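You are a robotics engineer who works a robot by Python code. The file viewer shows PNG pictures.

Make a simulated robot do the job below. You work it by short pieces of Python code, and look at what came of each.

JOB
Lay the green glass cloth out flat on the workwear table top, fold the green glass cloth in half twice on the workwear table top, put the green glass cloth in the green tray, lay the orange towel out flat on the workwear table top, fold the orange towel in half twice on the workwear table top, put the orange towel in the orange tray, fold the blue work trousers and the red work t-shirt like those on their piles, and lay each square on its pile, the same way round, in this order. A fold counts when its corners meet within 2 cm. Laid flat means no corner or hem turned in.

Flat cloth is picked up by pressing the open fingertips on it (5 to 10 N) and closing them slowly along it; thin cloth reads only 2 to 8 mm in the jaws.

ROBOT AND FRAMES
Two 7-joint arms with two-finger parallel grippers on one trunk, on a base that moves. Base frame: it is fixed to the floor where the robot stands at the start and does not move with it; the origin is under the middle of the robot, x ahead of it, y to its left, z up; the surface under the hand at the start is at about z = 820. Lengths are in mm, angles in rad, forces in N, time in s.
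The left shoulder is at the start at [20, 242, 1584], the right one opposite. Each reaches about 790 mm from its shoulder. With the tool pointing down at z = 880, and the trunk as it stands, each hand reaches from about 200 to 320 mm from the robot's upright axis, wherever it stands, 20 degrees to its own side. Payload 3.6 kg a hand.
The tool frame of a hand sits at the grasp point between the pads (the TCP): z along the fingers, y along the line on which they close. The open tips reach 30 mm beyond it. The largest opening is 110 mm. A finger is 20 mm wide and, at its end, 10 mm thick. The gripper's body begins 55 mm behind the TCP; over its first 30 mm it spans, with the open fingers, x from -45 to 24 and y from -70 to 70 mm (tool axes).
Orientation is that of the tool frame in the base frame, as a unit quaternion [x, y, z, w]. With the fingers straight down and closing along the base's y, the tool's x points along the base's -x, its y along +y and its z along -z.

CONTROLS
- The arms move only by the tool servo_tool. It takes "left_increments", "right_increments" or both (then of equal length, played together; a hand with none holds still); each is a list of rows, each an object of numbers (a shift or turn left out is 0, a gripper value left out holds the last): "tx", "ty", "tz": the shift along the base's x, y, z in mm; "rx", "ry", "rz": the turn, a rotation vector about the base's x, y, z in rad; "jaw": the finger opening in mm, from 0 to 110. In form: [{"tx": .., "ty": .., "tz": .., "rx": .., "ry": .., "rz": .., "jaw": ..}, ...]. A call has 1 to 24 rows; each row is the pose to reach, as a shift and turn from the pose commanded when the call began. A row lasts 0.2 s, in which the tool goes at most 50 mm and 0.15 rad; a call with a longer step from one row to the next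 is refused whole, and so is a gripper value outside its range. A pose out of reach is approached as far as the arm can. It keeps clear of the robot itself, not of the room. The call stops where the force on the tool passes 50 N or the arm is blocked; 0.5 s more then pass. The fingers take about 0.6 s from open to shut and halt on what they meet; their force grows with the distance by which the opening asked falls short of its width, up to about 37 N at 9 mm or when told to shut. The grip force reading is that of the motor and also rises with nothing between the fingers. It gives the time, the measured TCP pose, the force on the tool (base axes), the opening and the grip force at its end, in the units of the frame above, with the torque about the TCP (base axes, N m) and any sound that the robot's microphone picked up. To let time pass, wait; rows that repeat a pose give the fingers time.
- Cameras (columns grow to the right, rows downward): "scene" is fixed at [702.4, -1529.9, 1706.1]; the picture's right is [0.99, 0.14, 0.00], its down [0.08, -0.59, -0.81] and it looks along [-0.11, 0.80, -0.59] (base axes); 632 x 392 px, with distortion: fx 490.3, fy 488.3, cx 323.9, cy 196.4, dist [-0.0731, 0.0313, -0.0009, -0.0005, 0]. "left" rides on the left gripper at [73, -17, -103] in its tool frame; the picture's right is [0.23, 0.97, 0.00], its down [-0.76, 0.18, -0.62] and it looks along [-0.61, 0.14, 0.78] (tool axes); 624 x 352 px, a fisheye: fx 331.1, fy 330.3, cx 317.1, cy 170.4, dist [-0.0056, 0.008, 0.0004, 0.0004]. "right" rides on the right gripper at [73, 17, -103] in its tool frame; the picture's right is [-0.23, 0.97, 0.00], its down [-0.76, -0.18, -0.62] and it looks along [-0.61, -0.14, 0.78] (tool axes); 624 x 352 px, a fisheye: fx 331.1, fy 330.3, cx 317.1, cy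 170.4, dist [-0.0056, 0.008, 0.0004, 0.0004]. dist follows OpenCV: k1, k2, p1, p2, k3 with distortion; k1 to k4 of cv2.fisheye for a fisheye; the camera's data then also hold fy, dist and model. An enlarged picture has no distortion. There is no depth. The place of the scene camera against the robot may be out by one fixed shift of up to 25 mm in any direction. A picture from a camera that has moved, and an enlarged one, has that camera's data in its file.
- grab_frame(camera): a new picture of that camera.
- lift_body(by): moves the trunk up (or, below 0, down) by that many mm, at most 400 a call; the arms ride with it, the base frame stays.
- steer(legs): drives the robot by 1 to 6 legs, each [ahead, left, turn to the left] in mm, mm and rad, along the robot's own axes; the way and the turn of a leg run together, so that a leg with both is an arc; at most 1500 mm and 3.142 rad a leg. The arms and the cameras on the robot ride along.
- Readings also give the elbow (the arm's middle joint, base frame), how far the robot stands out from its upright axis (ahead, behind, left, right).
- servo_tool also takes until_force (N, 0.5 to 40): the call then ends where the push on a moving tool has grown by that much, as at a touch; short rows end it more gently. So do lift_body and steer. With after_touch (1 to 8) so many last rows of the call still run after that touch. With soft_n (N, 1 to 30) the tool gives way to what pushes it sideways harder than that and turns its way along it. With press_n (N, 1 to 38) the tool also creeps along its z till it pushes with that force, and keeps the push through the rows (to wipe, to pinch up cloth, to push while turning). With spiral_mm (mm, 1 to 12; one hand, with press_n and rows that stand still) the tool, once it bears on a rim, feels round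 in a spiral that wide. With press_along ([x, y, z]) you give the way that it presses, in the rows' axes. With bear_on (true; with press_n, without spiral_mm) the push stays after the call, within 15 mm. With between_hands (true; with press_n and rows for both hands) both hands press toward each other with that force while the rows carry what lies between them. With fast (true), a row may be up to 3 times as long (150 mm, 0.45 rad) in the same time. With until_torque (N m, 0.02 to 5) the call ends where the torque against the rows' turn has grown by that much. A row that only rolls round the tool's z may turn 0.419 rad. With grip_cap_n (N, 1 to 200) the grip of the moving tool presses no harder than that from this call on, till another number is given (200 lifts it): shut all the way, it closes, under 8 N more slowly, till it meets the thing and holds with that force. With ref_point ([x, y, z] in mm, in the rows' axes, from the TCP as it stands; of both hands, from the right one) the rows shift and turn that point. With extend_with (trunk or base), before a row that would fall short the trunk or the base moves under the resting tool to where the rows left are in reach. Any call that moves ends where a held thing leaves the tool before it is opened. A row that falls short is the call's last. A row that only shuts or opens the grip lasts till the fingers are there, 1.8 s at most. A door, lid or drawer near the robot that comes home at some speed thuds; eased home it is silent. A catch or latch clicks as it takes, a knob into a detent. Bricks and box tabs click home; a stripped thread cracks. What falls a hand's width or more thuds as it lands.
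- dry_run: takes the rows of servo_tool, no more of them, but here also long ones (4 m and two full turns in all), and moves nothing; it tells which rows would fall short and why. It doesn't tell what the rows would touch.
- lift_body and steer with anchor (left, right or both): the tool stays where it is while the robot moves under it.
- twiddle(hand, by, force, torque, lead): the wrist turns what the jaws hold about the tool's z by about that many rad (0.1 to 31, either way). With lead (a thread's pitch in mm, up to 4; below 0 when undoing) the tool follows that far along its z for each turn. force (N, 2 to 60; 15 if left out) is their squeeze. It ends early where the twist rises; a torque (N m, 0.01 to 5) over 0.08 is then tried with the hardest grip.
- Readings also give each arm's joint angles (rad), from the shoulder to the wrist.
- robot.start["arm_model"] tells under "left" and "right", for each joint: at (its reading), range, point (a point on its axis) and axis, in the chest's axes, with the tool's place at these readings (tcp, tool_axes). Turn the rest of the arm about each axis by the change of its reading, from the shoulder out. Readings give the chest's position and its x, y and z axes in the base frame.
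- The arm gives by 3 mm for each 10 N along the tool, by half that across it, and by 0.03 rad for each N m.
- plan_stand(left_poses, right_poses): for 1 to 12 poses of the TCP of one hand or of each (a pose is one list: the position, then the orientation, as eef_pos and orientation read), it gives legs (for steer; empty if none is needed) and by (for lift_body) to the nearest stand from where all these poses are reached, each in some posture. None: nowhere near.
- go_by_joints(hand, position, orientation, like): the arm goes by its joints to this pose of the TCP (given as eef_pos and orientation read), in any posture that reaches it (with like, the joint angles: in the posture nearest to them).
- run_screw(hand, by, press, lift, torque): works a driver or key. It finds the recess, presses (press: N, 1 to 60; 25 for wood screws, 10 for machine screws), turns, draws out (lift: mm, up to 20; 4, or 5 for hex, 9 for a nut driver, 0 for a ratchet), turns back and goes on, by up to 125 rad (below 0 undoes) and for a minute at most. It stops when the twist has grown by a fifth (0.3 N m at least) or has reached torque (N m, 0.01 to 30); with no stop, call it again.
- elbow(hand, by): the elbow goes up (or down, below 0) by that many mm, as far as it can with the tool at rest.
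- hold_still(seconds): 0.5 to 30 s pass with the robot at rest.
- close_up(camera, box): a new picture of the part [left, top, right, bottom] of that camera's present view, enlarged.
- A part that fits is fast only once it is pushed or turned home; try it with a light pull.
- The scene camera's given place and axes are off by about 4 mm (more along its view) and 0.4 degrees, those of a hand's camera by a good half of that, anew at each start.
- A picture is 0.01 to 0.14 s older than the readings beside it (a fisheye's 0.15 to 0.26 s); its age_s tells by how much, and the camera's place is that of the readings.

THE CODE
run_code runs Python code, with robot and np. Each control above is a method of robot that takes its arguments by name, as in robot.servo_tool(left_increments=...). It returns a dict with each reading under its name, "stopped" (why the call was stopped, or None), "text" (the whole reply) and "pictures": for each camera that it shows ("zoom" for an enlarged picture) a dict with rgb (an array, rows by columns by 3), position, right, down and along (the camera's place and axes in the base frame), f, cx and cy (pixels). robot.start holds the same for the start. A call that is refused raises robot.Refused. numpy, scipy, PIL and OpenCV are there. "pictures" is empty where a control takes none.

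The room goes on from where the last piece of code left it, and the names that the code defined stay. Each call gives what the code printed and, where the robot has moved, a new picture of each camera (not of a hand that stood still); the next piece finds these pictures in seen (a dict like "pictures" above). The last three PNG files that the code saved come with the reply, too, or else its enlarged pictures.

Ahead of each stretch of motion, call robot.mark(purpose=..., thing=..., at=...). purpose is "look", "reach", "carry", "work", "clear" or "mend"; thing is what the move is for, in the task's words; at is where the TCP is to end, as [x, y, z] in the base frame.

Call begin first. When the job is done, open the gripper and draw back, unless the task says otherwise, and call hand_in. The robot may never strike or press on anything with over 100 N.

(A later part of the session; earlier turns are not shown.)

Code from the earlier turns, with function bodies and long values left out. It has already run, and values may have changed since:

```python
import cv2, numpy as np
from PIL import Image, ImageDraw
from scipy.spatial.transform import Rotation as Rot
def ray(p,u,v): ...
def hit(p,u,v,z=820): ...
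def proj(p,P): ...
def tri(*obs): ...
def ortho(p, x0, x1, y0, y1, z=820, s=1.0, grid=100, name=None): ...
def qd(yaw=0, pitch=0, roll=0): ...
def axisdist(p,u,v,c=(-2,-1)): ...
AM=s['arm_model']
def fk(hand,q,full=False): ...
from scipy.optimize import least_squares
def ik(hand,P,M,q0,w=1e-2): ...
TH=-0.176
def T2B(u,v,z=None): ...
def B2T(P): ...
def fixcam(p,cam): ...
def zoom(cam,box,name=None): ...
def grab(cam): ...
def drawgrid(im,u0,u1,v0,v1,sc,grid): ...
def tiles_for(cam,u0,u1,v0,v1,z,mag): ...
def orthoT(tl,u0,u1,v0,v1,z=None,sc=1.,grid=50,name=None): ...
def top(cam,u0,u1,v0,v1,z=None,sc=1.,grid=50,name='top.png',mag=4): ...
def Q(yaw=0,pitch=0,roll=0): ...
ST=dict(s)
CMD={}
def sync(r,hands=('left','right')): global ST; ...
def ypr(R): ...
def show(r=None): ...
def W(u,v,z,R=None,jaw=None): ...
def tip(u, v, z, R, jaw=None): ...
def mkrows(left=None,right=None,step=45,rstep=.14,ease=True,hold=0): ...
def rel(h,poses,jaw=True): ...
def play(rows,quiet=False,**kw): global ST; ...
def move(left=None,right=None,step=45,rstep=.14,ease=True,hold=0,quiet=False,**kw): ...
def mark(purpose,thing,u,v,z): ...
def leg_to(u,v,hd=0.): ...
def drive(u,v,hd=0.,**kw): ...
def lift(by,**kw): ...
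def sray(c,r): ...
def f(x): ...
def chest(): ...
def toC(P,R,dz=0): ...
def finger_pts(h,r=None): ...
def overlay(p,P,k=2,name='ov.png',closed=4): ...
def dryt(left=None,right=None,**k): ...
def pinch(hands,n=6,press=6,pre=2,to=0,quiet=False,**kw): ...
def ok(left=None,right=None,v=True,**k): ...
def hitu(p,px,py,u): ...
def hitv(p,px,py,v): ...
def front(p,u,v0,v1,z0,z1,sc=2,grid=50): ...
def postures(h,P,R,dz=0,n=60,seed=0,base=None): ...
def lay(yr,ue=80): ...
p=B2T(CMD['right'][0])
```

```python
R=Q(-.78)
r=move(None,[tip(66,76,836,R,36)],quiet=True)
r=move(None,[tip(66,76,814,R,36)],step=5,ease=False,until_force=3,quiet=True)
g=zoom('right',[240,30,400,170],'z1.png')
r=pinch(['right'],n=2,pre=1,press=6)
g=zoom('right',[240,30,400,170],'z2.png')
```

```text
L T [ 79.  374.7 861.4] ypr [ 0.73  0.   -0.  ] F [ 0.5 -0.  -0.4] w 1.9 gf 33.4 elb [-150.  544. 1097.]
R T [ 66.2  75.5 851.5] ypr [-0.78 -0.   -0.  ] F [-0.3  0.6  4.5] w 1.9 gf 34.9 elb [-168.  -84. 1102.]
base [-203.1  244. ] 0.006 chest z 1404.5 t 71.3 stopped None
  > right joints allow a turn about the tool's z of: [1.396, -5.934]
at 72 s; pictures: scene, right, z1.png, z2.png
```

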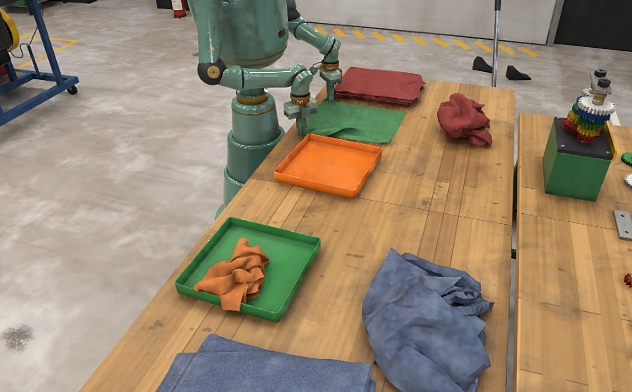

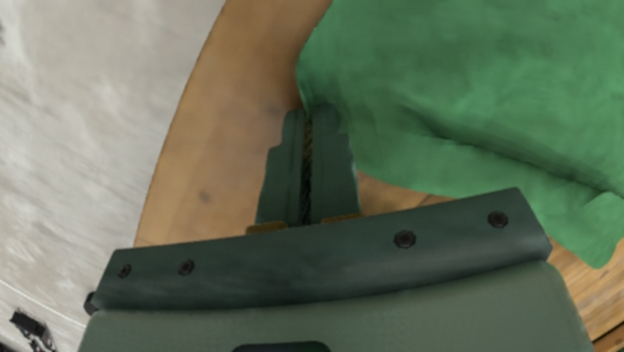

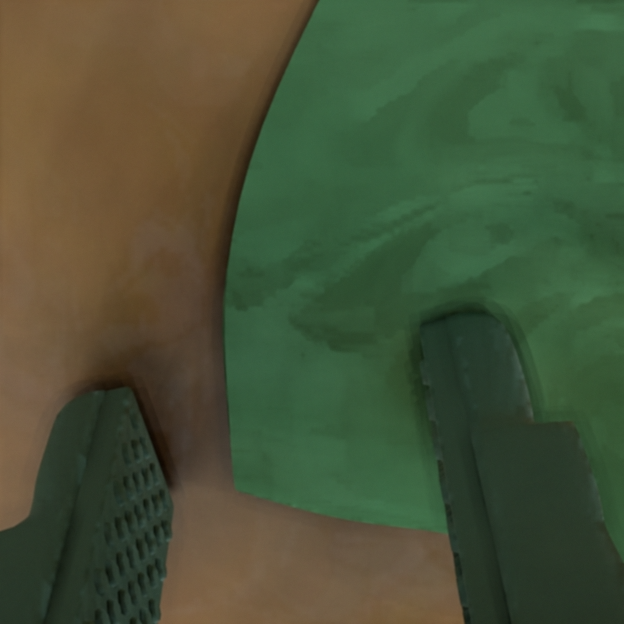

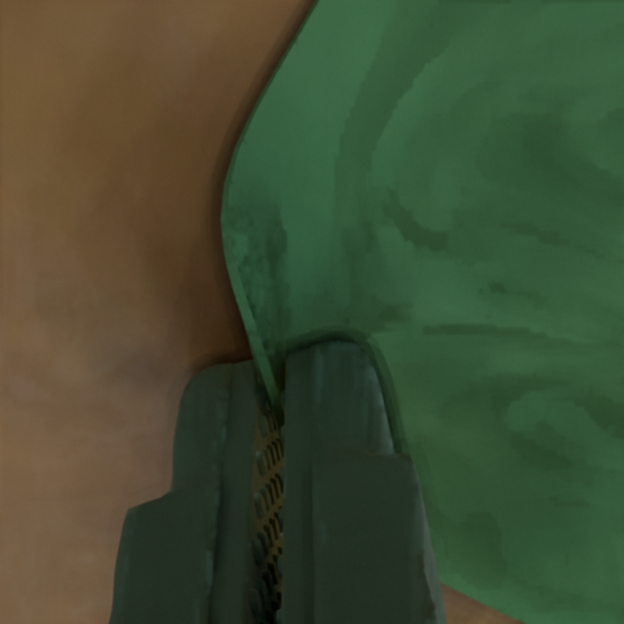

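```python
path=[(85,870,.03),(160,980,.25),(300,1130,.55),(420,1225,.8)]
vl=[378,384,388,388];vr=[77,79,80,80]
wl=[tip(u,vl[i],z,Q(.73-.07*i,p)) for i,(u,z,p) in enumerate(path)]
wr=[tip(u-(8 if i==0 else 0),vr[i],z,Q(-.76+.08*i,p)) for i,(u,z,p) in enumerate(path)]
if ok(wl,wr):
    mark('mend','green glass cloth',400,378,1245)
    r=move(wl,wr,step=38)
    c=zoom('scene',[340,0,460,140],'z3.png')
    Image.fromarray(np.hstack([front(grab('left'),422,50,410,1120,1270),front(grab('right'),422,50,410,1120,1270)])).save('z1.png')
```

```text
L T [ 400.1  375.8 1246.5] ypr [ 0.52  0.79 -0.01] F [-0.1 -6.3  0.1] w 1.9 gf 33.4 elb [  96.  488. 1247.]
R T [ 402.8   92.6 1249.3] ypr [-0.53  0.79  0.02] F [ 0.6  7.  -0.4] w 1.9 gf 35.0 elb [ 100.  -21. 1249.]
base [-203.2  244. ] 0.006 chest z 1403.8 t 75.1 stopped None
  > left joints allow a turn about the tool's z of: [5.236, -1.745] | right joints allow a turn about the tool's z of: [1.745, -5.236]
at 77 s; pictures: scene, right, left, z3.png, z1.png
```

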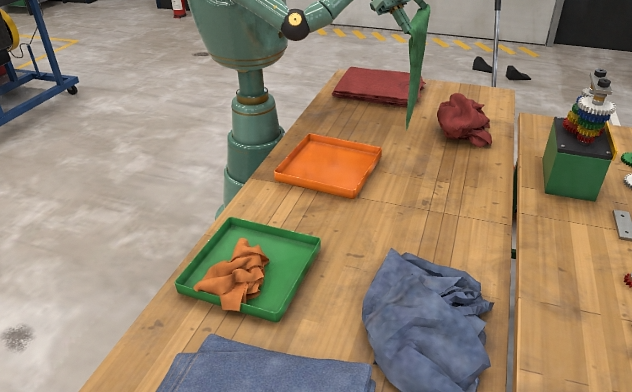

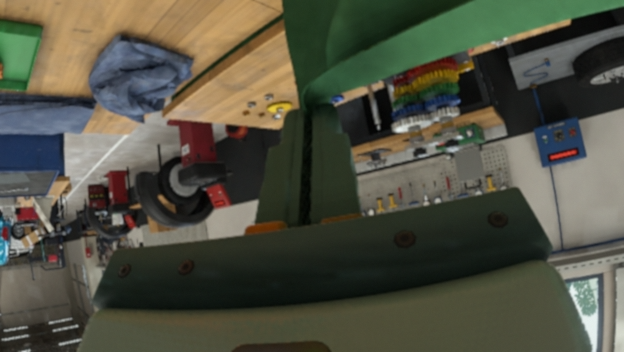

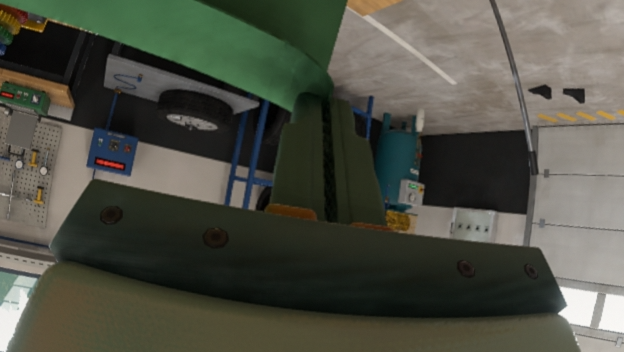

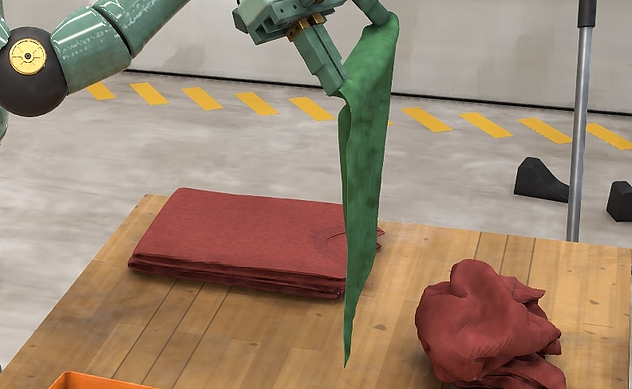

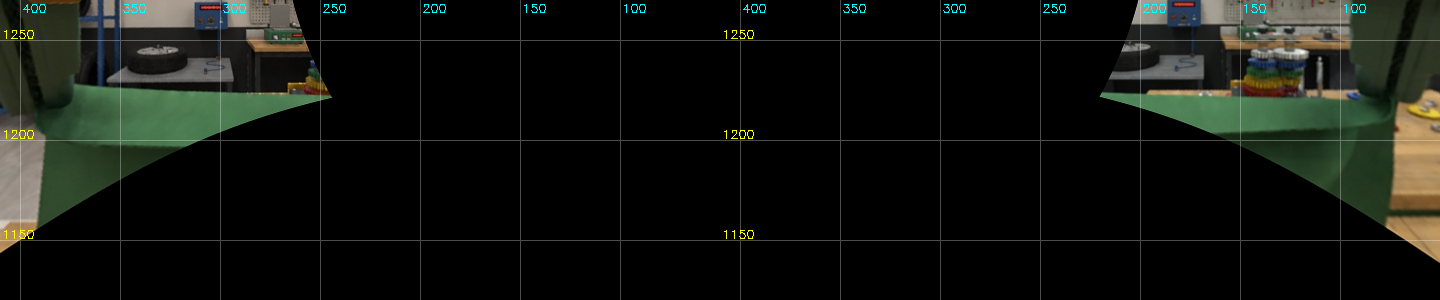

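```python
path=[(408,1185,.76),(365,1140,.66),(235,1010,.42),(130,895,.17),(85,848,.05),(55,826,0)]
n=len(path)
wl=[tip(u,385,z,Q(.52+.24*i/(n-1),p)) for i,(u,z,p) in enumerate(path)]
wr=[tip(u,84,z,Q(-.52-.26*i/(n-1),p)) for i,(u,z,p) in enumerate(path)]
if ok(wl,wr):
    mark('work','green glass cloth',55,385,856)
    r=move(wl,wr,step=32)
    tl=top('scene',0,480,0,480,z=822,sc=1.6,name='z1.png',mag=5)
```

```text
L T [ 54.  386.1 854. ] ypr [ 0.76  0.   -0.  ] F [-0.   0.2  0.6] w 1.9 gf 33.7 elb [-157.  574. 1103.]
R T [ 56.4  83.9 856.7] ypr [-0.78  0.    0.  ] F [ 0.2  0.4 -0.5] w 1.9 gf 34.6 elb [-160. -101. 1110.]
base [-203.1  244. ] 0.006 chest z 1404.5 t 81.9 stopped None
  > left joints allow a turn about the tool's z of: [5.934, -1.396] | right joints allow a turn about the tool's z of: [1.396, -5.934]
at 82 s; pictures: scene, right, left, z1.png
```

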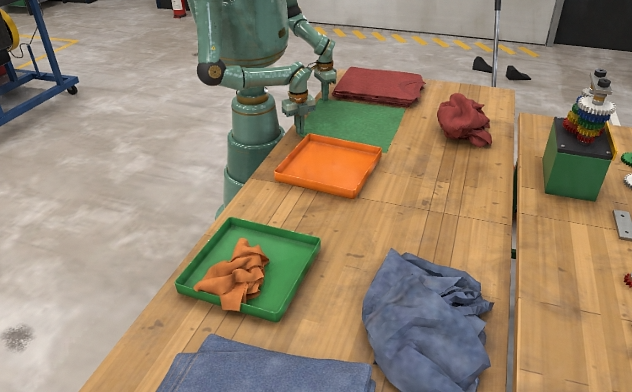

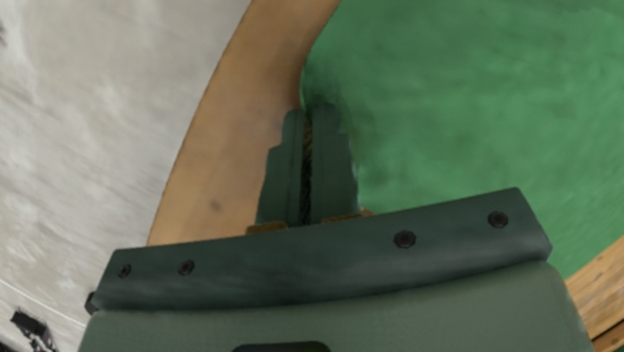

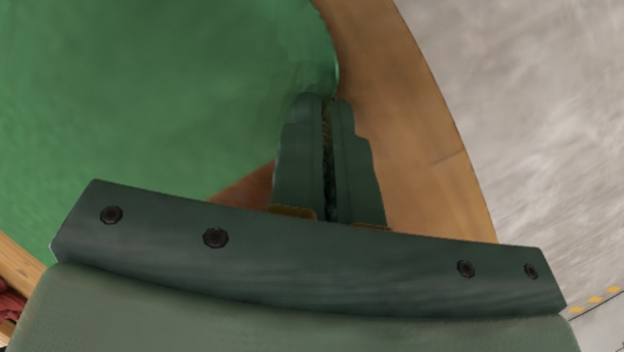

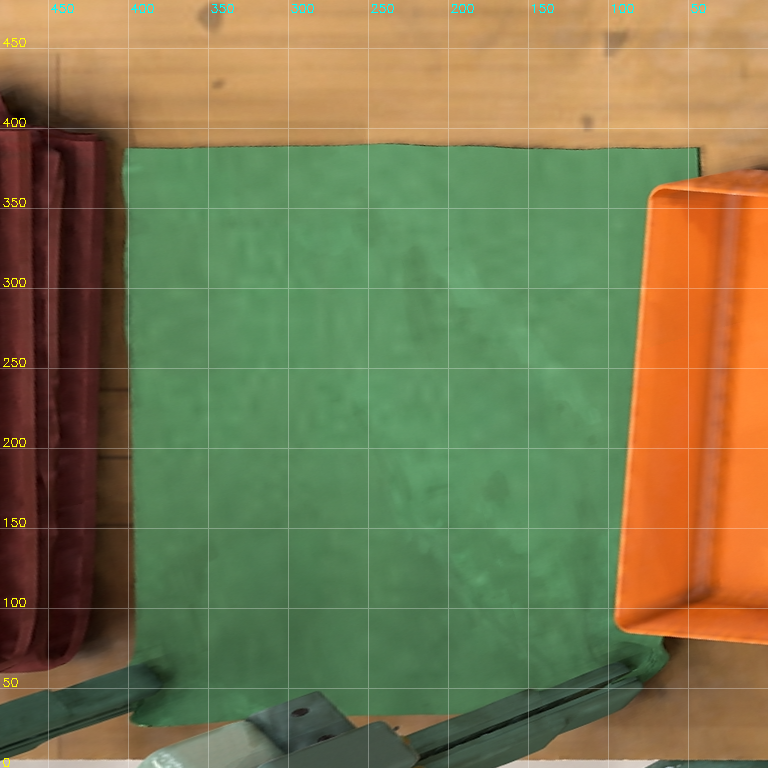

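```python
mark('clear','green glass cloth',50,385,920)
r=move([tip(52,388,828,Q(.76),26)],[tip(52,81,828,Q(-.78),26)],quiet=True)
r=move([tip(48,391,850,Q(.8),34),tip(46,388,895,Q(1.45),36)],[tip(48,78,850,Q(-.8),34),tip(46,66,895,Q(-1.45),36)])
tl=top('scene',0,480,0,480,z=822,sc=1.6,name='z1.png',mag=5)
a=orthoT(tiles_for('left',0,140,310,450,822,3),0,140,310,450,822,4,20);b=orthoT(tiles_for('right',0,140,0,140,822,3),0,140,0,140,822,4,20)
Image.fromarray(np.hstack([a,b])).save('z2.png')
```

```text
L T [ 44.3 387.  924.7] ypr [ 1.45 -0.    0.  ] F [-0.3  0.5 -0.9] w 35.4 gf 0.1 elb [-209.  525. 1095.]
R T [ 45.2  65.1 923. ] ypr [-1.46 -0.    0.  ] F [-0.1  0.3  0.1] w 35.6 gf 0.0 elb [-209.  -76. 1103.]
base [-203.1  244. ] 0.006 chest z 1404.6 t 84.6 stopped None
  > left joints allow a turn about the tool's z of: [6.283, -0.524] | right joints allow a turn about the tool's z of: [0.524, -6.283]
at 85 s; pictures: scene, right, left, z1.png, z2.png
```

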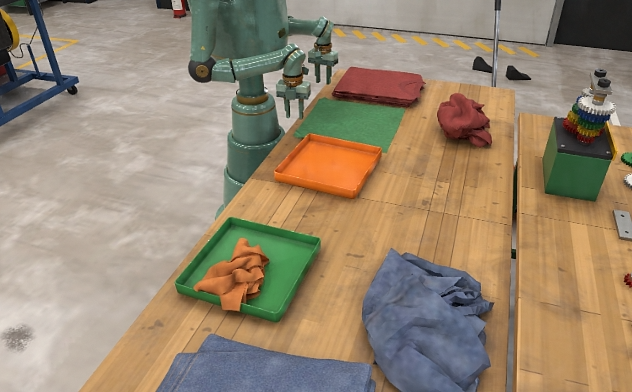

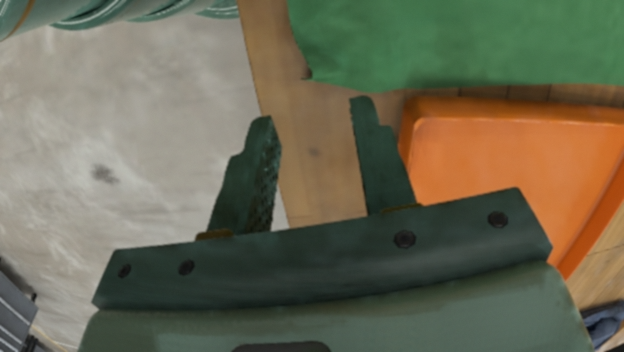

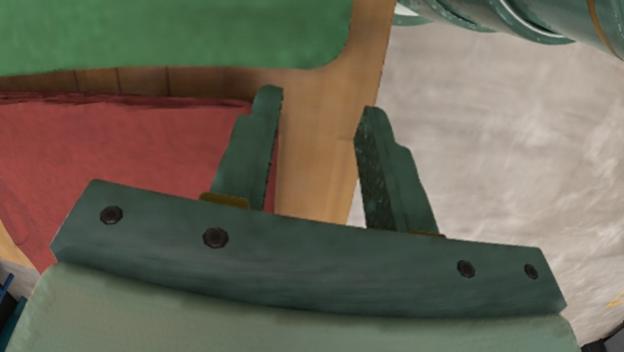

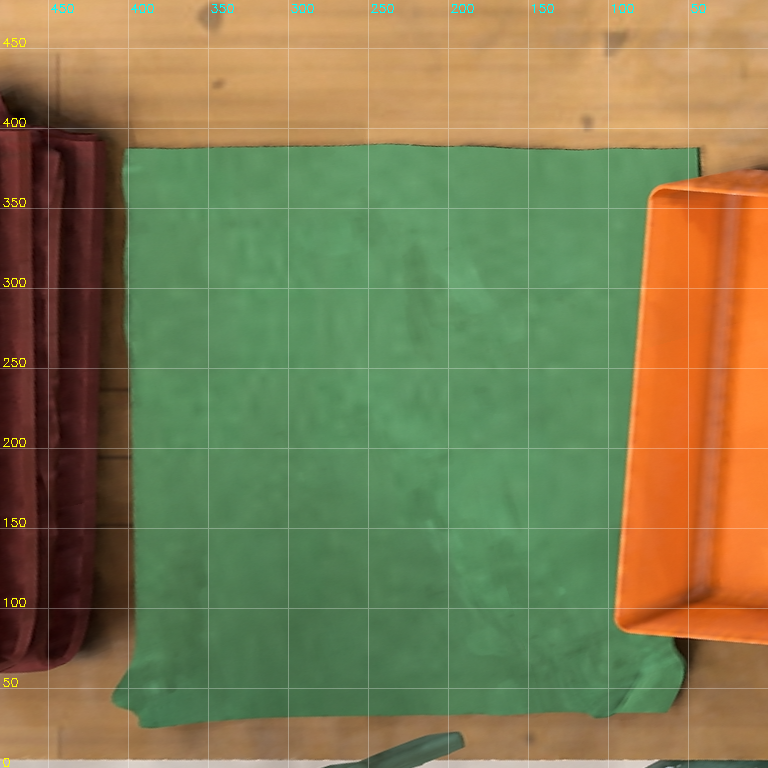

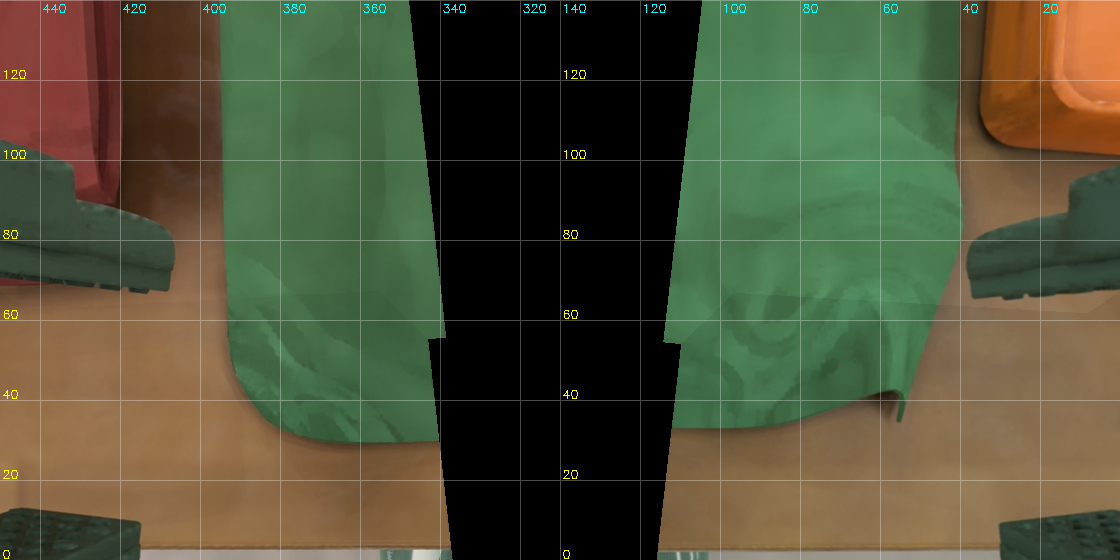

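```python
a=zoom('left',[270,0,380,110]);b=zoom('right',[260,10,370,120])
Image.fromarray(np.hstack([a['rgb'],b['rgb']])).save('z1.png')
c=zoom('scene',[305,90,340,112]);d=zoom('scene',[288,120,323,142])
Image.fromarray(np.hstack([c['rgb'],d['rgb']])).save('z2.png')
```

```text
at 85 s; pictures: z1.png, z2.png
```

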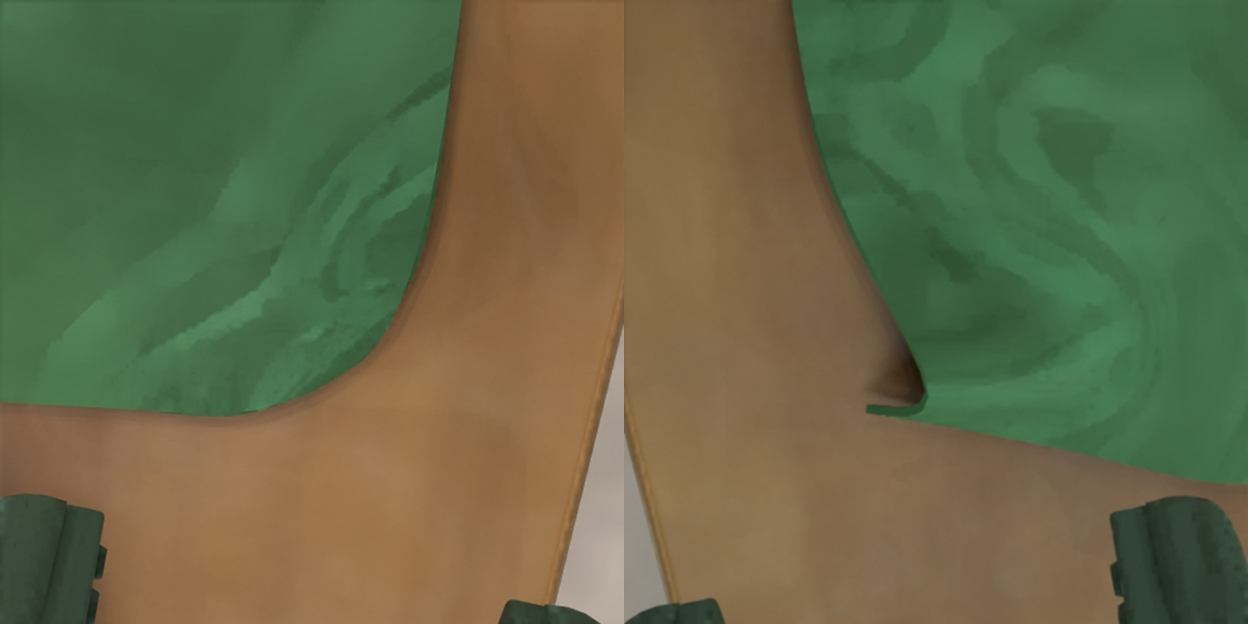

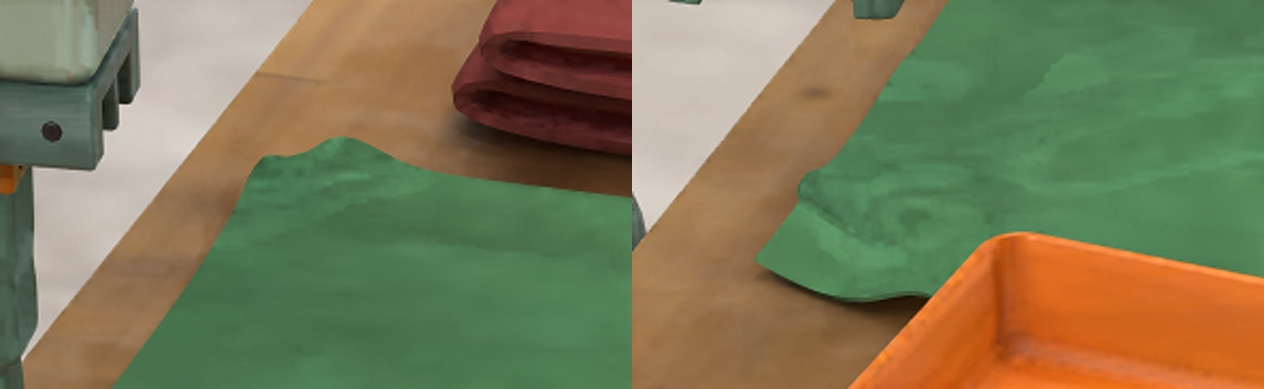

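```python
print(hitv(c,265,157,374),hitv(c,345,137,392),hitv(c,290,153,384))
for px in[(250,412),(370,355),(410,280)]: print(B2T(hit(a,*px,830)))
def seg_d(p1,q1,p2,q2):
    t=np.linspace(0,1,9)[:,None]; A=p1+t*(q1-p1); d=q2-p2; L=d@d
    s_=np.clip((A-p2)@d/L,0,1)[:,None] if L>1e-9 else 0
    return np.min(np.linalg.norm(A-(p2+s_*d),axis=1))
def caps(h,q):
    P,M,pts,ax=fk(h,q,True); sg=-1 if h=='left' else 1
    f=lambda *x:P+M@np.array(x,float)
    return dict(up=(pts[1],pts[3],52),fore=(pts[3],pts[5],44),wr=(pts[5],f(0,0,-120),46),body=(f(-10,-42,-82),f(-10,42,-82),38),fin=(f(0,0,-50),f(0,0,15),20),cam=(f(76,sg*17,-108),f(80,sg*17,-112),24))
def selfclear(h,C):
    t=(np.array([0,0,-240.]),np.array([0,0,50.]),155)
    d=[seg_d(*C[k][:2],*t[:2])-C[k][2]-t[2] for k in('fore','wr','body','cam')]
    d.append(seg_d(C['up'][1],C['up'][1],*t[:2])-52-150)
    d.append(seg_d(*C['cam'][:2],*C['fore'][:2])-24-44+5)
    return min(d)
def mutual(A,B): return min(seg_d(*a[:2],*b[:2])-a[2]-b[2] for a in A.values() for b in B.values())
QN=np.array([0.4,0.35,-0.8,1.5,0.95,-1.8,1.4])
def evalstand(stand,L,Rr,q2=.3):
    bu,bv,hd,cz=stand; A=Rot.from_rotvec([0,0,TH+hd]).as_matrix(); c0=T2B(bu,bv,cz); out=[]; q={'left':QN.copy(),'right':QN.copy()}
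    for i in range(len(L or Rr)):
        C={};row=[]
        for h,w in(('left',L),('right',Rr)):
            if not w: continue
            P,R=w[i][:2]; p=A.T@(P-c0);M=A.T@R.as_matrix(); rg=np.array(AM[h]['range']); q0=q[h]
            def f(x):
                pp,mm=fk(h,x); return np.r_[pp-p,300*Rot.from_matrix(mm@M.T).as_rotvec(),2*(x[2]+.85),.05*(x-q0)]
            r=least_squares(f,np.clip(q0,rg[:,0]+.06,rg[:,1]-.06),bounds=(rg[:,0]+.05,rg[:,1]-.05),max_nfev=40); q[h]=r.x
            C[h]=caps(h,r.x); row+=[np.linalg.norm(r.fun[:6]),r.x[3],selfclear(h,C[h]),C[h]['up'][1][2]+cz]
        row.append(mutual(C['left'],C['right']) if len(C)==2 else 999); out.append(row)
    return np.array(out)
near=[tip(46,v,z,Q(0)) for v,z in((56,822),(222,990),(388,824))]; far=[tip(375,v,z,Q(0)) for v,z in((56,822),(222,990),(388,824))]
for nm,L,Rr,sts in(('Lfar',far,near,[(-190,bv,hd,cz) for bv,hd in((244,-.4),(244,-.7),(150,-.3),(150,-.6),(80,-.3),(330,-.7)) for cz in(1250,)]),('Rfar',near,far,[(-190,bv,hd,cz) for bv,hd in((244,.4),(244,.7),(330,.3),(330,.6),(150,.7)) for cz in(1250,)])):
    for st in sts:
        o=evalstand(st,L,Rr); print(nm,st,'err',o[:,[0,4]].max(0).round(),'q4',o[:,[1,5]].min(0),o[:,[1,5]].max(0),'self',o[:,[2,6]].min(0).round(),'elb',o[:,[3,7]].min(0).round(),'mut',o[:,8].round())
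```

```text
[ 31.74 374.   830.05] [ 48.82 392.   830.34] [ 35.55 384.   827.34]
[ 48.87 388.79 830.  ]
[ 34.83 380.   830.  ]
[ 31.38 370.57 830.  ]
Lfar (-190, 244, -0.4, 1250) err [85. 37.] q4 [0.08 1.42] [0.19 1.99] self [ 28. -25.] elb [1136.  962.] mut [142.  49.  74.]
Lfar (-190, 244, -0.7, 1250) err [ 0. 72.] q4 [0.82 1.5 ] [1.69 1.81] self [ 46. -95.] elb [1085.  960.] mut [179. 109. 141.]
Lfar (-190, 150, -0.3, 1250) err [86. 98.] q4 [0.08 1.41] [0.19 1.96] self [ 21. -29.] elb [1138.  946.] mut [112.   1.  88.]
Lfar (-190, 150, -0.6, 1250) err [  0. 129.] q4 [1.11 1.49] [1.75 1.77] self [  44. -125.] elb [1067.  964.] mut [179.  83. 144.]
Lfar (-190, 80, -0.3, 1250) err [  0. 155.] q4 [0.8  1.41] [1.47 1.82] self [ 30. -48.] elb [1082.  957.] mut [120.  73. 139.]
Lfar (-190, 330, -0.7, 1250) err [123.  14.] q4 [0.08 1.46] [0.19 1.93] self [ 32. -42.] elb [1126.  980.] mut [163.  87.  87.]
Rfar (-190, 244, 0.4, 1250) err [72.  9.] q4 [1.43 0.19] [1.96 1.42] self [-40.  37.] elb [ 950. 1088.] mut [125.  99. 131.]
Rfar (-190, 244, 0.7, 1250) err [101.   0.] q4 [1.5  1.07] [1.76 1.78] self [-127.   47.] elb [ 973. 1072.] mut [141.  83. 179.]
Rfar (-190, 330, 0.3, 1250) err [128.   0.] q4 [1.41 0.61] [1.9  1.43] self [-40.  31.] elb [ 955. 1095.] mut [131.  64. 120.]
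Rfar (-190, 330, 0.6, 1250) err [155.   0.] q4 [1.48 1.24] [1.78 1.79] self [-147.   44.] elb [ 969. 1066.] mut [147.  81. 172.]
Rfar (-190, 150, 0.7, 1250) err [39.  2.] q4 [1.48 0.19] [1.89 1.64] self [-63.  46.] elb [ 970. 1098.] mut [135. 147. 159.]
at 85 s; pictures: none, as the robot has not moved
```

```python
def rep(nm,st,L,Rr):
    o=evalstand(st,L,Rr); print(nm,st,'err',o[:,[0,4]].max(0).round(),'q4',o[:,[1,5]].min(0),o[:,[1,5]].max(0),'self',o[:,[2,6]].min(0).round(),'elb',o[:,[3,7]].min(0).round(),'mut',o[:,8].round())
arc=((56,822),(222,920),(388,824))
near=[tip(222,v,z,Q(0)) for v,z in arc]
for nm,sg in(('Lfar',1),('Rfar',-1)):
  for yf in(0,.8,1.57):
    far=[tip(375,v,z,Q(-sg*yf)) for v,z in arc]
    for bv,hd in((222,-.6),(150,-.5),(100,-.3),(150,-.8)):
        st=(-190,222+sg*(bv-222),sg*hd,1280)
        if sg==1: rep(nm+str(yf),st,far,near)
# fold 1 away from me
for cz in(1200,1250):
    rep('N1',(-190,222,0,cz),[tip(u,385,z,Q(1.57)) for u,z in((46,822),(210,930),(375,824))],[tip(u,58,z,Q(-1.57)) for u,z in((46,822),(210,930),(375,824))])
```

```text
Lfar0 (-190, 222, -0.6, 1280) err [  0. 161.] q4 [0.54 0.69] [1.52 1.21] self [46. 20.] elb [1123. 1072.] mut [  5.  38. 115.]
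Lfar0 (-190, 150, -0.5, 1280) err [  0. 192.] q4 [0.8  0.78] [1.54 1.21] self [44. 19.] elb [1100. 1071.] mut [  5.  45. 136.]
Lfar0 (-190, 100, -0.3, 1280) err [  0. 190.] q4 [0.5  0.98] [1.35 1.12] self [35. 41.] elb [1116. 1073.] mut [  5.  31. 123.]
Lfar0 (-190, 150, -0.8, 1280) err [  0. 237.] q4 [1.31 0.95] [1.84 1.37] self [ 50. -76.] elb [1094. 1016.] mut [ 55. 104. 183.]
Lfar0.8 (-190, 222, -0.6, 1280) err [  0. 161.] q4 [0.54 0.69] [1.52 1.21] self [20. 20.] elb [1123. 1072.] mut [ 19.  55. 151.]
Lfar0.8 (-190, 150, -0.5, 1280) err [  0. 192.] q4 [0.8  0.78] [1.54 1.21] self [18. 19.] elb [1100. 1071.] mut [ 19.  70. 165.]
Lfar0.8 (-190, 100, -0.3, 1280) err [  0. 190.] q4 [0.5  0.98] [1.35 1.12] self [ 8. 41.] elb [1115. 1073.] mut [  7.  55. 150.]
Lfar0.8 (-190, 150, -0.8, 1280) err [  0. 237.] q4 [1.31 0.95] [1.84 1.37] self [ 36. -76.] elb [1095. 1016.] mut [ 71. 140. 183.]
Lfar1.57 (-190, 222, -0.6, 1280) err [  0. 161.] q4 [0.54 0.69] [1.52 1.21] self [16. 20.] elb [1123. 1072.] mut [ 25.  58. 140.]
Lfar1.57 (-190, 150, -0.5, 1280) err [  0. 192.] q4 [0.8  0.78] [1.54 1.21] self [21. 19.] elb [1100. 1071.] mut [ 25.  66. 159.]
Lfar1.57 (-190, 100, -0.3, 1280) err [  0. 190.] q4 [0.5  0.98] [1.35 1.12] self [25. 41.] elb [1115. 1073.] mut [  7.  53. 146.]
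Lfar1.57 (-190, 150, -0.8, 1280) err [  0. 237.] q4 [1.31 0.95] [1.84 1.37] self [ 30. -76.] elb [1095. 1016.] mut [ 78. 126. 183.]
N1 (-190, 222, 0, 1200) err [82. 82.] q4 [0.83 0.83] [2.37 2.37] self [-61. -61.] elb [913. 913.] mut [116. 116. 119.]
N1 (-190, 222, 0, 1250) err [47. 47.] q4 [0.63 0.64] [2.26 2.26] self [-4. -4.] elb [941. 941.] mut [119. 117. 119.]
at 85 s; pictures: none, as the robot has not moved
```

```python
mark('work','green glass cloth',33,386,852)
RL=Q(1.45);RR=Q(-1.45)
r=move([tip(35,384,834,RL,2)],[tip(46,57,834,RR,2)],quiet=True)
r=move([tip(39,380,822.5,RL,2)],[tip(48,59,822.5,RR,2)],step=5,ease=False,quiet=True)
r=move([tip(31,388,822,RL,2)],[tip(40,52,822,RR,2)],step=4,ease=False,press_n=2.5)
r=move([tip(36,388,845,RL,10),tip(42,386,868,Q(1.57),34)],[tip(42,54,845,RR,10),tip(44,60,868,Q(-1.57),34)])
a=orthoT(tiles_for('left',0,140,310,450,822,3),0,140,310,450,822,4,20);b=orthoT(tiles_for('right',0,140,0,140,822,3),0,140,0,140,822,4,20)
Image.fromarray(np.hstack([a,b])).save('z1.png')
c=zoom('scene',[305,90,340,112]);d=zoom('scene',[288,120,323,142])
Image.fromarray(np.hstack([c['rgb'],d['rgb']])).save('z2.png')
```

```text
L T [ 30.7 386.9 851.6] ypr [ 1.45 -0.   -0.  ] F [ 0.6 -1.4  4. ] w 0.1 gf 29.2 elb [-207.  543. 1100.]
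R T [ 41.2  51.2 852. ] ypr [-1.46 -0.01  0.  ] F [ 0.9 -0.1  3.2] w 0.0 gf 28.6 elb [-204.  -86. 1105.]
base [-203.1  244. ] 0.006 chest z 1405.1 t 87.8 stopped None
  > left joints allow a turn about the tool's z of: [6.283, -0.698] | right joints allow a turn about the tool's z of: [0.873, -6.283]
L T [ 42.2 388.4 897. ] ypr [ 1.57  0.   -0.  ] F [-0.5  0.2  0.1] w 33.7 gf 0.0 elb [-222.  509. 1094.]
R T [ 43.1  59.3 895.1] ypr [-1.57  0.   -0.  ] F [-0.6 -0.3  0.1] w 34.4 gf 0.1 elb [-218.  -63. 1099.]
base [-203.2  244. ] 0.006 chest z 1403.9 t 88.8 stopped None
  > left joints allow a turn about the tool's z of: [6.283, -0.524] | right joints allow a turn about the tool's z of: [0.524, -6.283]
at 89 s; pictures: scene, right, left, z1.png, z2.png
```

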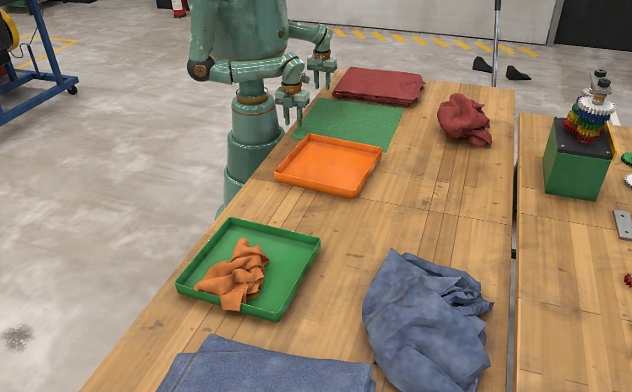

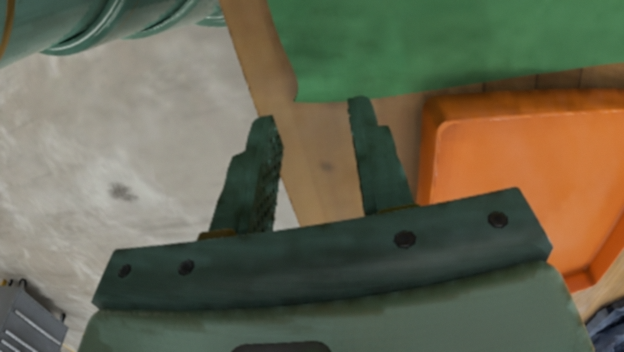

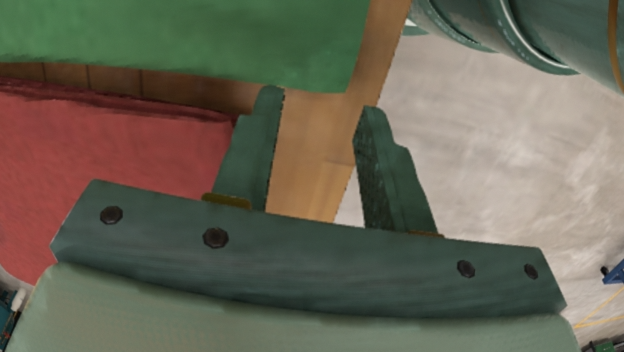

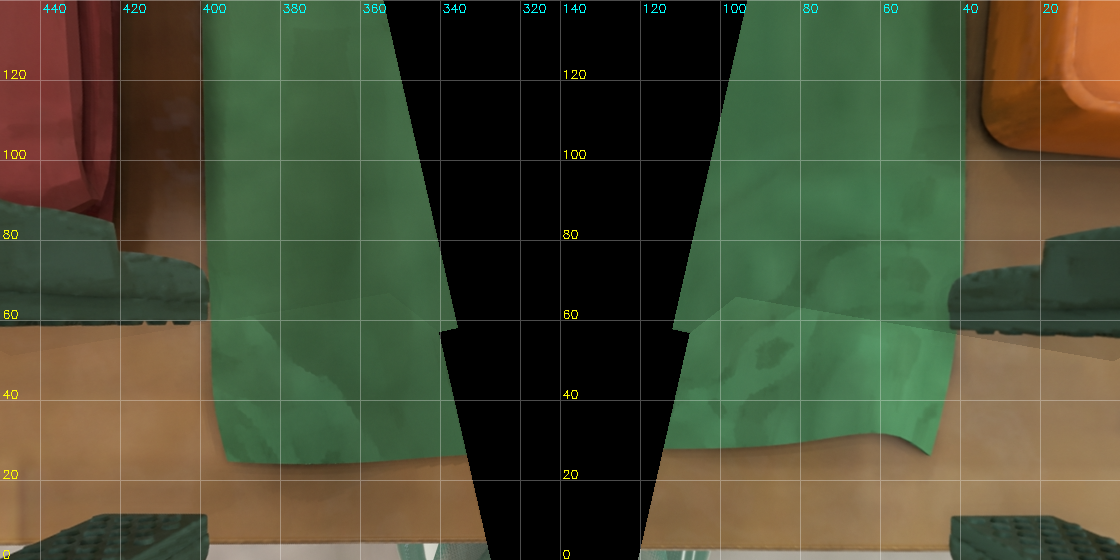

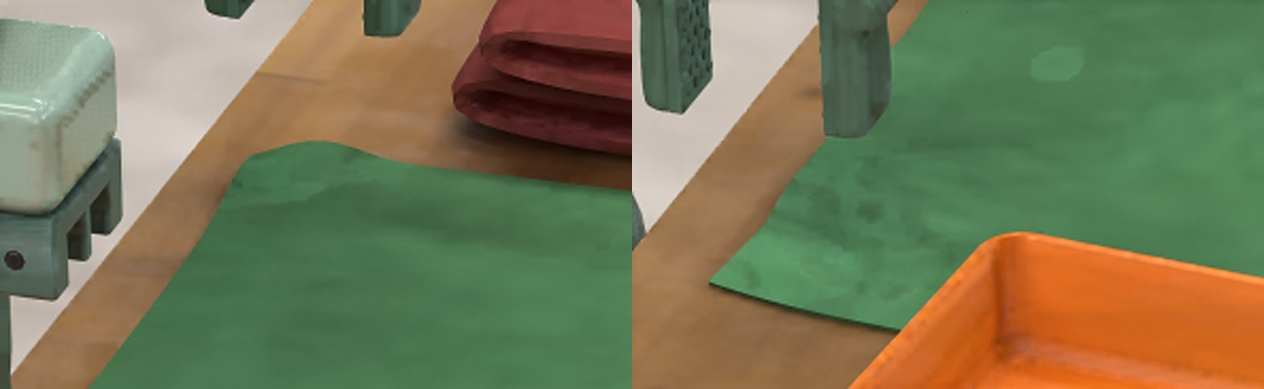

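```python
def emu(stand,L=None,Rr=None,v=True,pre=None):
    bu,bv,hd,cz=stand; A=Rot.from_rotvec([0,0,TH+hd]); c0=T2B(bu,bv,cz)
    b=ST['robot x, y, heading']; A1=Rot.from_rotvec([0,0,b[2]]); c1=np.array([b[0],b[1],ST['chest position'][2]])
    D=A1*A.inv(); args={}
    for h,w in(('left',L),('right',Rr)):
        if w: args[h+'_increments']=rel(h,[(D.apply(p-c0)+c1,D*R,0) for p,R,_ in w],False)
    t=robot.dry_run(**args)['text']
    if v: print(stand,t[:420])
    return 'every row' in t
path=((46,822),(70,880),(130,930),(210,950),(300,920),(360,860),(375,824))
for st in((-203,244,0,1300),(-203,244,0,1250),(-190,222,0,1280),(-190,222,0,1240)):
    emu(st,[tip(u,385,z,Q(1.57)) for u,z in path],[tip(u,58,z,Q(-1.57)) for u,z in path])
print('fold2 far strip')
arc=((56,900),(56,822),(100,890),(222,930),(340,890),(388,824))
for st in((-190,100,-.3,1280),(-190,150,-.3,1280),(-190,222,-.2,1250),(-190,60,-.2,1280)):
    emu(st,[tip(375,v,z,Q(-.8)) for v,z in arc],[tip(222,v,z,Q(0)) for v,z in arc])
print('fold2 near strip')
for st in((-280,150,-.3,1350),(-280,222,-.2,1300),(-280,180,-.4,1300),(-280,222,0,1300)):
    emu(st,[tip(198,v,z,Q(-.8)) for v,z in arc],[tip(45,v,z,Q(0)) for v,z in arc])
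```

```text
(-203, 244, 0, 1300) left hand would fall short: row 2, 3, 4, 5, 7 (row 2: the arm would meet the robot's body; short by 21.0 mm and 0.0 rad; the last pose is in reach with the trunk moved by -150.0 mm; with extend_with the robot looks for a place from which the rows are in reach)
right hand would fall short: row 2, 3, 4, 5, 7 (row 2: the arm would meet the robot's body; short by 9.0 mm and 0.0 rad; the last pose is in reach with the tru
(-203, 244, 0, 1250) left hand would fall short: row 2, 3, 4, 5, 6, 7 (row 2: the arm would meet the robot's body; short by 63.0 mm and 0.0 rad; another posture of the arm reaches the last pose; with extend_with the robot looks for a place from which the rows are in reach)
right hand would fall short: row 2, 3, 4, 5, 6 (row 2: the arm would meet the robot's body; short by 61.0 mm and 0.0 rad; another posture of the arm reaches the last p
(-190, 222, 0, 1280) left hand would fall short: row 2, 3, 4, 5, 6 (row 2: the arm would meet the robot's body; short by 31.0 mm and 0.0 rad; another posture of the arm reaches the last pose; with extend_with the robot looks for a place from which the rows are in reach)
right hand would fall short: row 2, 3, 4, 5, 6 (row 2: the arm would meet the robot's body; short by 42.0 mm and 0.0 rad; another posture of the arm reaches the last pose
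(-190, 222, 0, 1240) left hand would fall short: row 1, 2, 3, 4, 5, 6, 7 (row 1: the arm would meet the robot's body; short by 9.0 mm and 0.0 rad; another posture of the arm reaches the last pose; with extend_with the robot looks for a place from which the rows are in reach)
right hand would fall short: row 1, 2, 3, 4, 5, 6, 7 (row 1: the arm would meet the robot's body; short by 17.0 mm and 0.0 rad; another posture of the arm reaches th
fold2 far strip
(-190, 100, -0.3, 1280) right hand would fall short: row 4, 5, 6 (row 4: the arm would meet the robot's body; short by 107.0 mm and 0.0 rad; no clear posture reaches the last pose from here; it does with the base 0.0 mm ahead and 300.0 to the left and the trunk moved by -150.0; with extend_with the robot looks for a place from which the rows are in reach)
(-190, 150, -0.3, 1280) left hand would fall short: row 2 (row 2: the arm is stretched; short by 11.0 mm and 0.0 rad; another posture of the arm reaches the last pose; with extend_with the robot looks for a place from which the rows are in reach)
right hand would fall short: row 4, 5, 6 (row 4: joint 2 at its end (1 is at the shoulder); short by 14.0 mm and 0.0 rad; no clear posture reaches the last pose from here; it does with the base 0.0
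(-190, 222, -0.2, 1250) left hand would fall short: row 1, 2, 3 (row 1: joint 2 at its end (1 is at the shoulder); short by 47.0 mm and 0.227 rad; another posture of the arm reaches the last pose; with extend_with the robot looks for a place from which the rows are in reach)
right hand would fall short: row 3, 5, 6 (row 3: the arm would meet the other arm; short by 23.0 mm and 0.0 rad; no clear posture reaches the last pose from here; it do
(-190, 60, -0.2, 1280) right hand would fall short: row 4, 5, 6 (row 4: the arm would meet the robot's body; short by 116.0 mm and 0.0 rad; no clear posture reaches the last pose from here; it does with the base 0.0 mm ahead and 300.0 to the left and the trunk moved by -150.0; with extend_with the robot looks for a place from which the rows are in reach)
fold2 near strip
(-280, 150, -0.3, 1350) right hand would fall short: row 4, 5, 6 (row 4: the arm would meet the robot's body; short by 44.0 mm and 0.0 rad; no clear posture reaches the last pose from here; it does with the base -141.0 mm ahead and 141.0 to the left and the trunk moved by -150.0; with extend_with the robot looks for a place from which the rows are in reach)
(-280, 222, -0.2, 1300) left hand would fall short: row 2 (row 2: joint 2 at its end (1 is at the shoulder); short by 38.0 mm and 0.0 rad; another posture of the arm reaches the last pose; with extend_with the robot looks for a place from which the rows are in reach)
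right hand would fall short: row 5, 6 (row 5: the arm would meet the robot's body; short by 42.0 mm and 0.0 rad; no clear posture reaches the last pose from here; it does with 
(-280, 180, -0.4, 1300) right hand would fall short: row 4, 5, 6 (row 4: the arm would meet the robot's body; short by 22.0 mm and 0.0 rad; no clear posture reaches the last pose from here; it does with the base -141.0 mm ahead and 141.0 to the left and the trunk moved by -150.0; with extend_with the robot looks for a place from which the rows are in reach)
(-280, 222, 0, 1300) left hand would fall short: row 1, 2, 3 (row 1: joint 2 at its end (1 is at the shoulder); short by 43.0 mm and 0.244 rad; another posture of the arm reaches the last pose; with extend_with the robot looks for a place from which the rows are in reach)
right hand would fall short: row 6 (row 6: the arm would meet the robot's body; short by 51.0 mm and 0.0 rad; the last pose is in reach with the trunk moved by -100.0 m
at 89 s; pictures: scene
```

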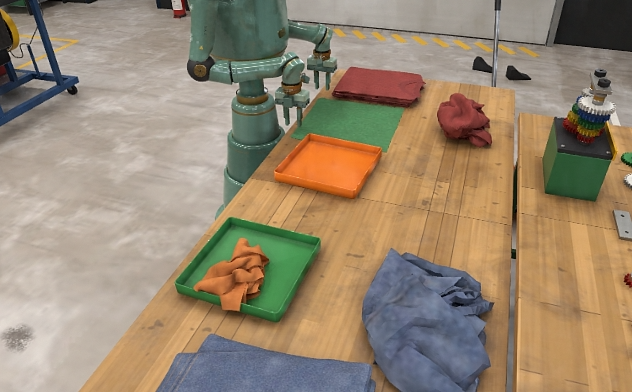

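```python
def sweep(h,stand,pose,q3s=(-.4,-.7,-1.,-1.3,-1.6,-1.9)):
    bu,bv,hd,cz=stand; A=Rot.from_rotvec([0,0,TH+hd]).as_matrix(); c0=T2B(bu,bv,cz)
    P,R=pose[:2]; p=A.T@(P-c0);M=A.T@R.as_matrix(); rg=np.array(AM[h]['range']); q0=QN.copy()
    for q3 in q3s:
        def f(x):
            pp,mm=fk(h,x); return np.r_[pp-p,300*Rot.from_matrix(mm@M.T).as_rotvec(),100*(x[2]-q3),.05*(x-q0)]
        r=least_squares(f,np.clip(q0,rg[:,0]+.06,rg[:,1]-.06),bounds=(rg[:,0]+.05,rg[:,1]-.05),max_nfev=60)
        e=np.linalg.norm(r.fun[:6]); C=caps(h,r.x)
        if e<3: q0=r.x
        print('   ',r.x,'e',round(e),'clr',round(selfclear(h,C)),'elbow',(C['up'][1]+[0,0,cz]).round())
for u,z in((46,822),(210,950),(375,824)):
    print(u,z); sweep('left',(-195,222,0,1260),tip(u,385,z,Q(1.57)))
print(ST['left_joint angles'],ST['right_joint angles'])
```

```text
46 822
    [-0.22  0.05 -0.33  2.21  1.04 -2.61  2.95] e 4 clr 32 elbow [-23. 248. 950.]
    [-0.22  0.14 -0.4   2.21  1.   -2.48  2.95] e 17 clr 43 elbow [-21. 274. 951.]
    [-0.2   0.24 -0.47  2.2   0.98 -2.35  2.95] e 30 clr 50 elbow [-14. 304. 955.]
    [ 0.32  0.86 -1.03  2.1   1.28 -1.62  2.95] e 80 clr 50 elbow [ 105.  463. 1055.]
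    [ 0.73  0.96 -1.47  2.07  1.39 -1.38  2.95] e 89 clr 50 elbow [ 157.  481. 1111.]
    [ 1.06  0.94 -1.82  2.04  1.47 -1.2   2.95] e 93 clr 50 elbow [ 196.  477. 1152.]
210 950
    [ 0.32 -0.35 -0.02  1.86  0.82 -2.81  2.71] e 54 clr -6 elbow [141. 134. 992.]
    [ 0.34 -0.13 -0.19  1.83  1.13 -2.81  2.95] e 67 clr 47 elbow [149. 195. 978.]
    [ 1.06  0.74 -1.24  1.74  1.87 -1.83  2.95] e 71 clr 50 elbow [ 242.  431. 1147.]
    [ 1.3   0.74 -1.54  1.74  1.94 -1.66  2.95] e 60 clr 50 elbow [ 260.  431. 1195.]
    [ 1.53  0.7  -1.83  1.75  2.01 -1.48  2.95] e 47 clr 50 elbow [ 276.  421. 1243.]
    [ 1.74  0.62 -2.1   1.77  2.06 -1.29  2.95] e 32 clr 50 elbow [ 288.  401. 1291.]
375 824
    [ 0.98 -0.04 -0.4   0.48  0.84 -1.73  2.32] e 0 clr 50 elbow [ 293.  217. 1110.]
    [ 1.02  0.02 -0.7   0.48  1.11 -1.68  2.37] e 0 clr 50 elbow [ 297.  228. 1116.]
    [ 1.07  0.06 -1.    0.48  1.37 -1.62  2.4 ] e 0 clr 50 elbow [ 302.  237. 1124.]
    [ 1.13  0.09 -1.3   0.48  1.62 -1.53  2.41] e 0 clr 50 elbow [ 307.  242. 1135.]
    [ 1.2   0.1  -1.6   0.48  1.87 -1.44  2.39] e 0 clr 50 elbow [ 312.  244. 1147.]
    [ 1.27  0.09 -1.9   0.48  2.13 -1.35  2.36] e 0 clr 50 elbow [ 316.  241. 1159.]
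[-0.209, 0.122, -0.422, 1.904, 0.681, -2.019, 2.674] [-0.208, 0.244, -0.401, 1.932, 0.78, -1.986, 2.681]
at 89 s; pictures: none, as the robot has not moved
```

```python
zb=zoom('scene',[190,20,330,200],'z1.png')
b=ST['robot x, y, heading']; print(ST['stands out'])
im=cv2.resize(zb['rgb'],None,fx=2,fy=2,interpolation=cv2.INTER_CUBIC)
th=np.linspace(0,2*np.pi,60)
for z,rr in((1000,60),(900,100),(820,100),(780,100),(700,125),(600,140)):
    P=np.stack([b[0]+rr*np.cos(th),b[1]+rr*np.sin(th),np.full(60,z)],1)
    uv=(proj(zb,P)*2).astype(np.int32); cv2.polylines(im,[uv],True,(255,255,0),1); cv2.putText(im,f'{z}/{rr}',tuple(int(x) for x in uv[30]-[90,0]),cv2.FONT_HERSHEY_SIMPLEX,.5,(255,0,0),1)
Image.fromarray(im[:,300:1000]).save('z1.png')
```

```text
[303.0, 311.0, 329.0, 371.0]
at 89 s; pictures: z1.png
```

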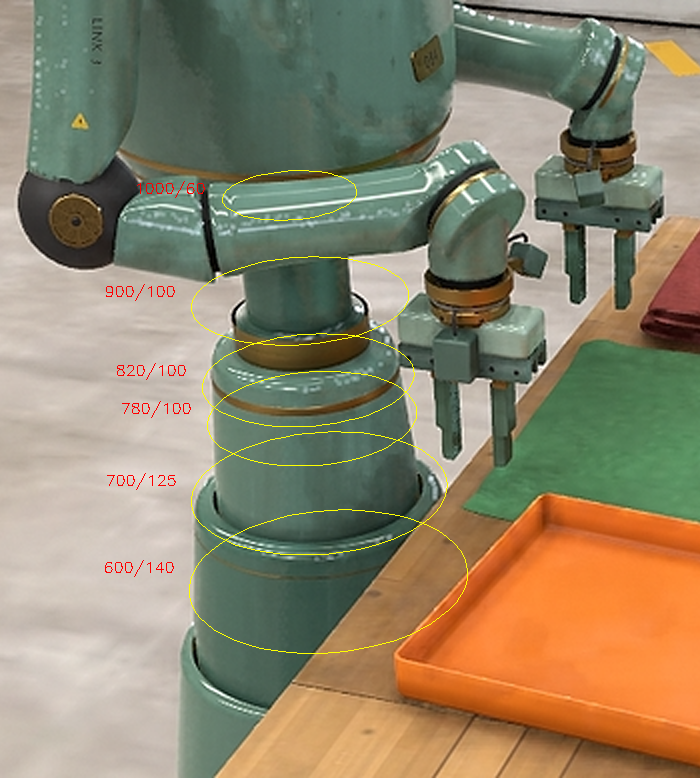

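```python
pA=((35,822),(60,858),(130,920),(215,935)); pC=((290,935),(330,890),(352,850),(365,826))
for cz in(1375,1355):
  for yw in(1.57,1.35):
    emu((-203,244,0,cz),[tip(u,385,z,Q(yw)) for u,z in pA],[tip(u,55,z,Q(-yw)) for u,z in pA])
    emu((-128,230,0,cz),[tip(u,388,z,Q(yw)) for u,z in pC],[tip(u,56,z,Q(-yw)) for u,z in pC])
```

```text
(-203, 244, 0, 1375) every row is in reach
(-128, 230, 0, 1375) every row is in reach
(-203, 244, 0, 1375) every row is in reach
(-128, 230, 0, 1375) every row is in reach
(-203, 244, 0, 1355) every row is in reach
(-128, 230, 0, 1355) every row is in reach
(-203, 244, 0, 1355) every row is in reach
(-128, 230, 0, 1355) every row is in reach
at 89 s; pictures: scene
```

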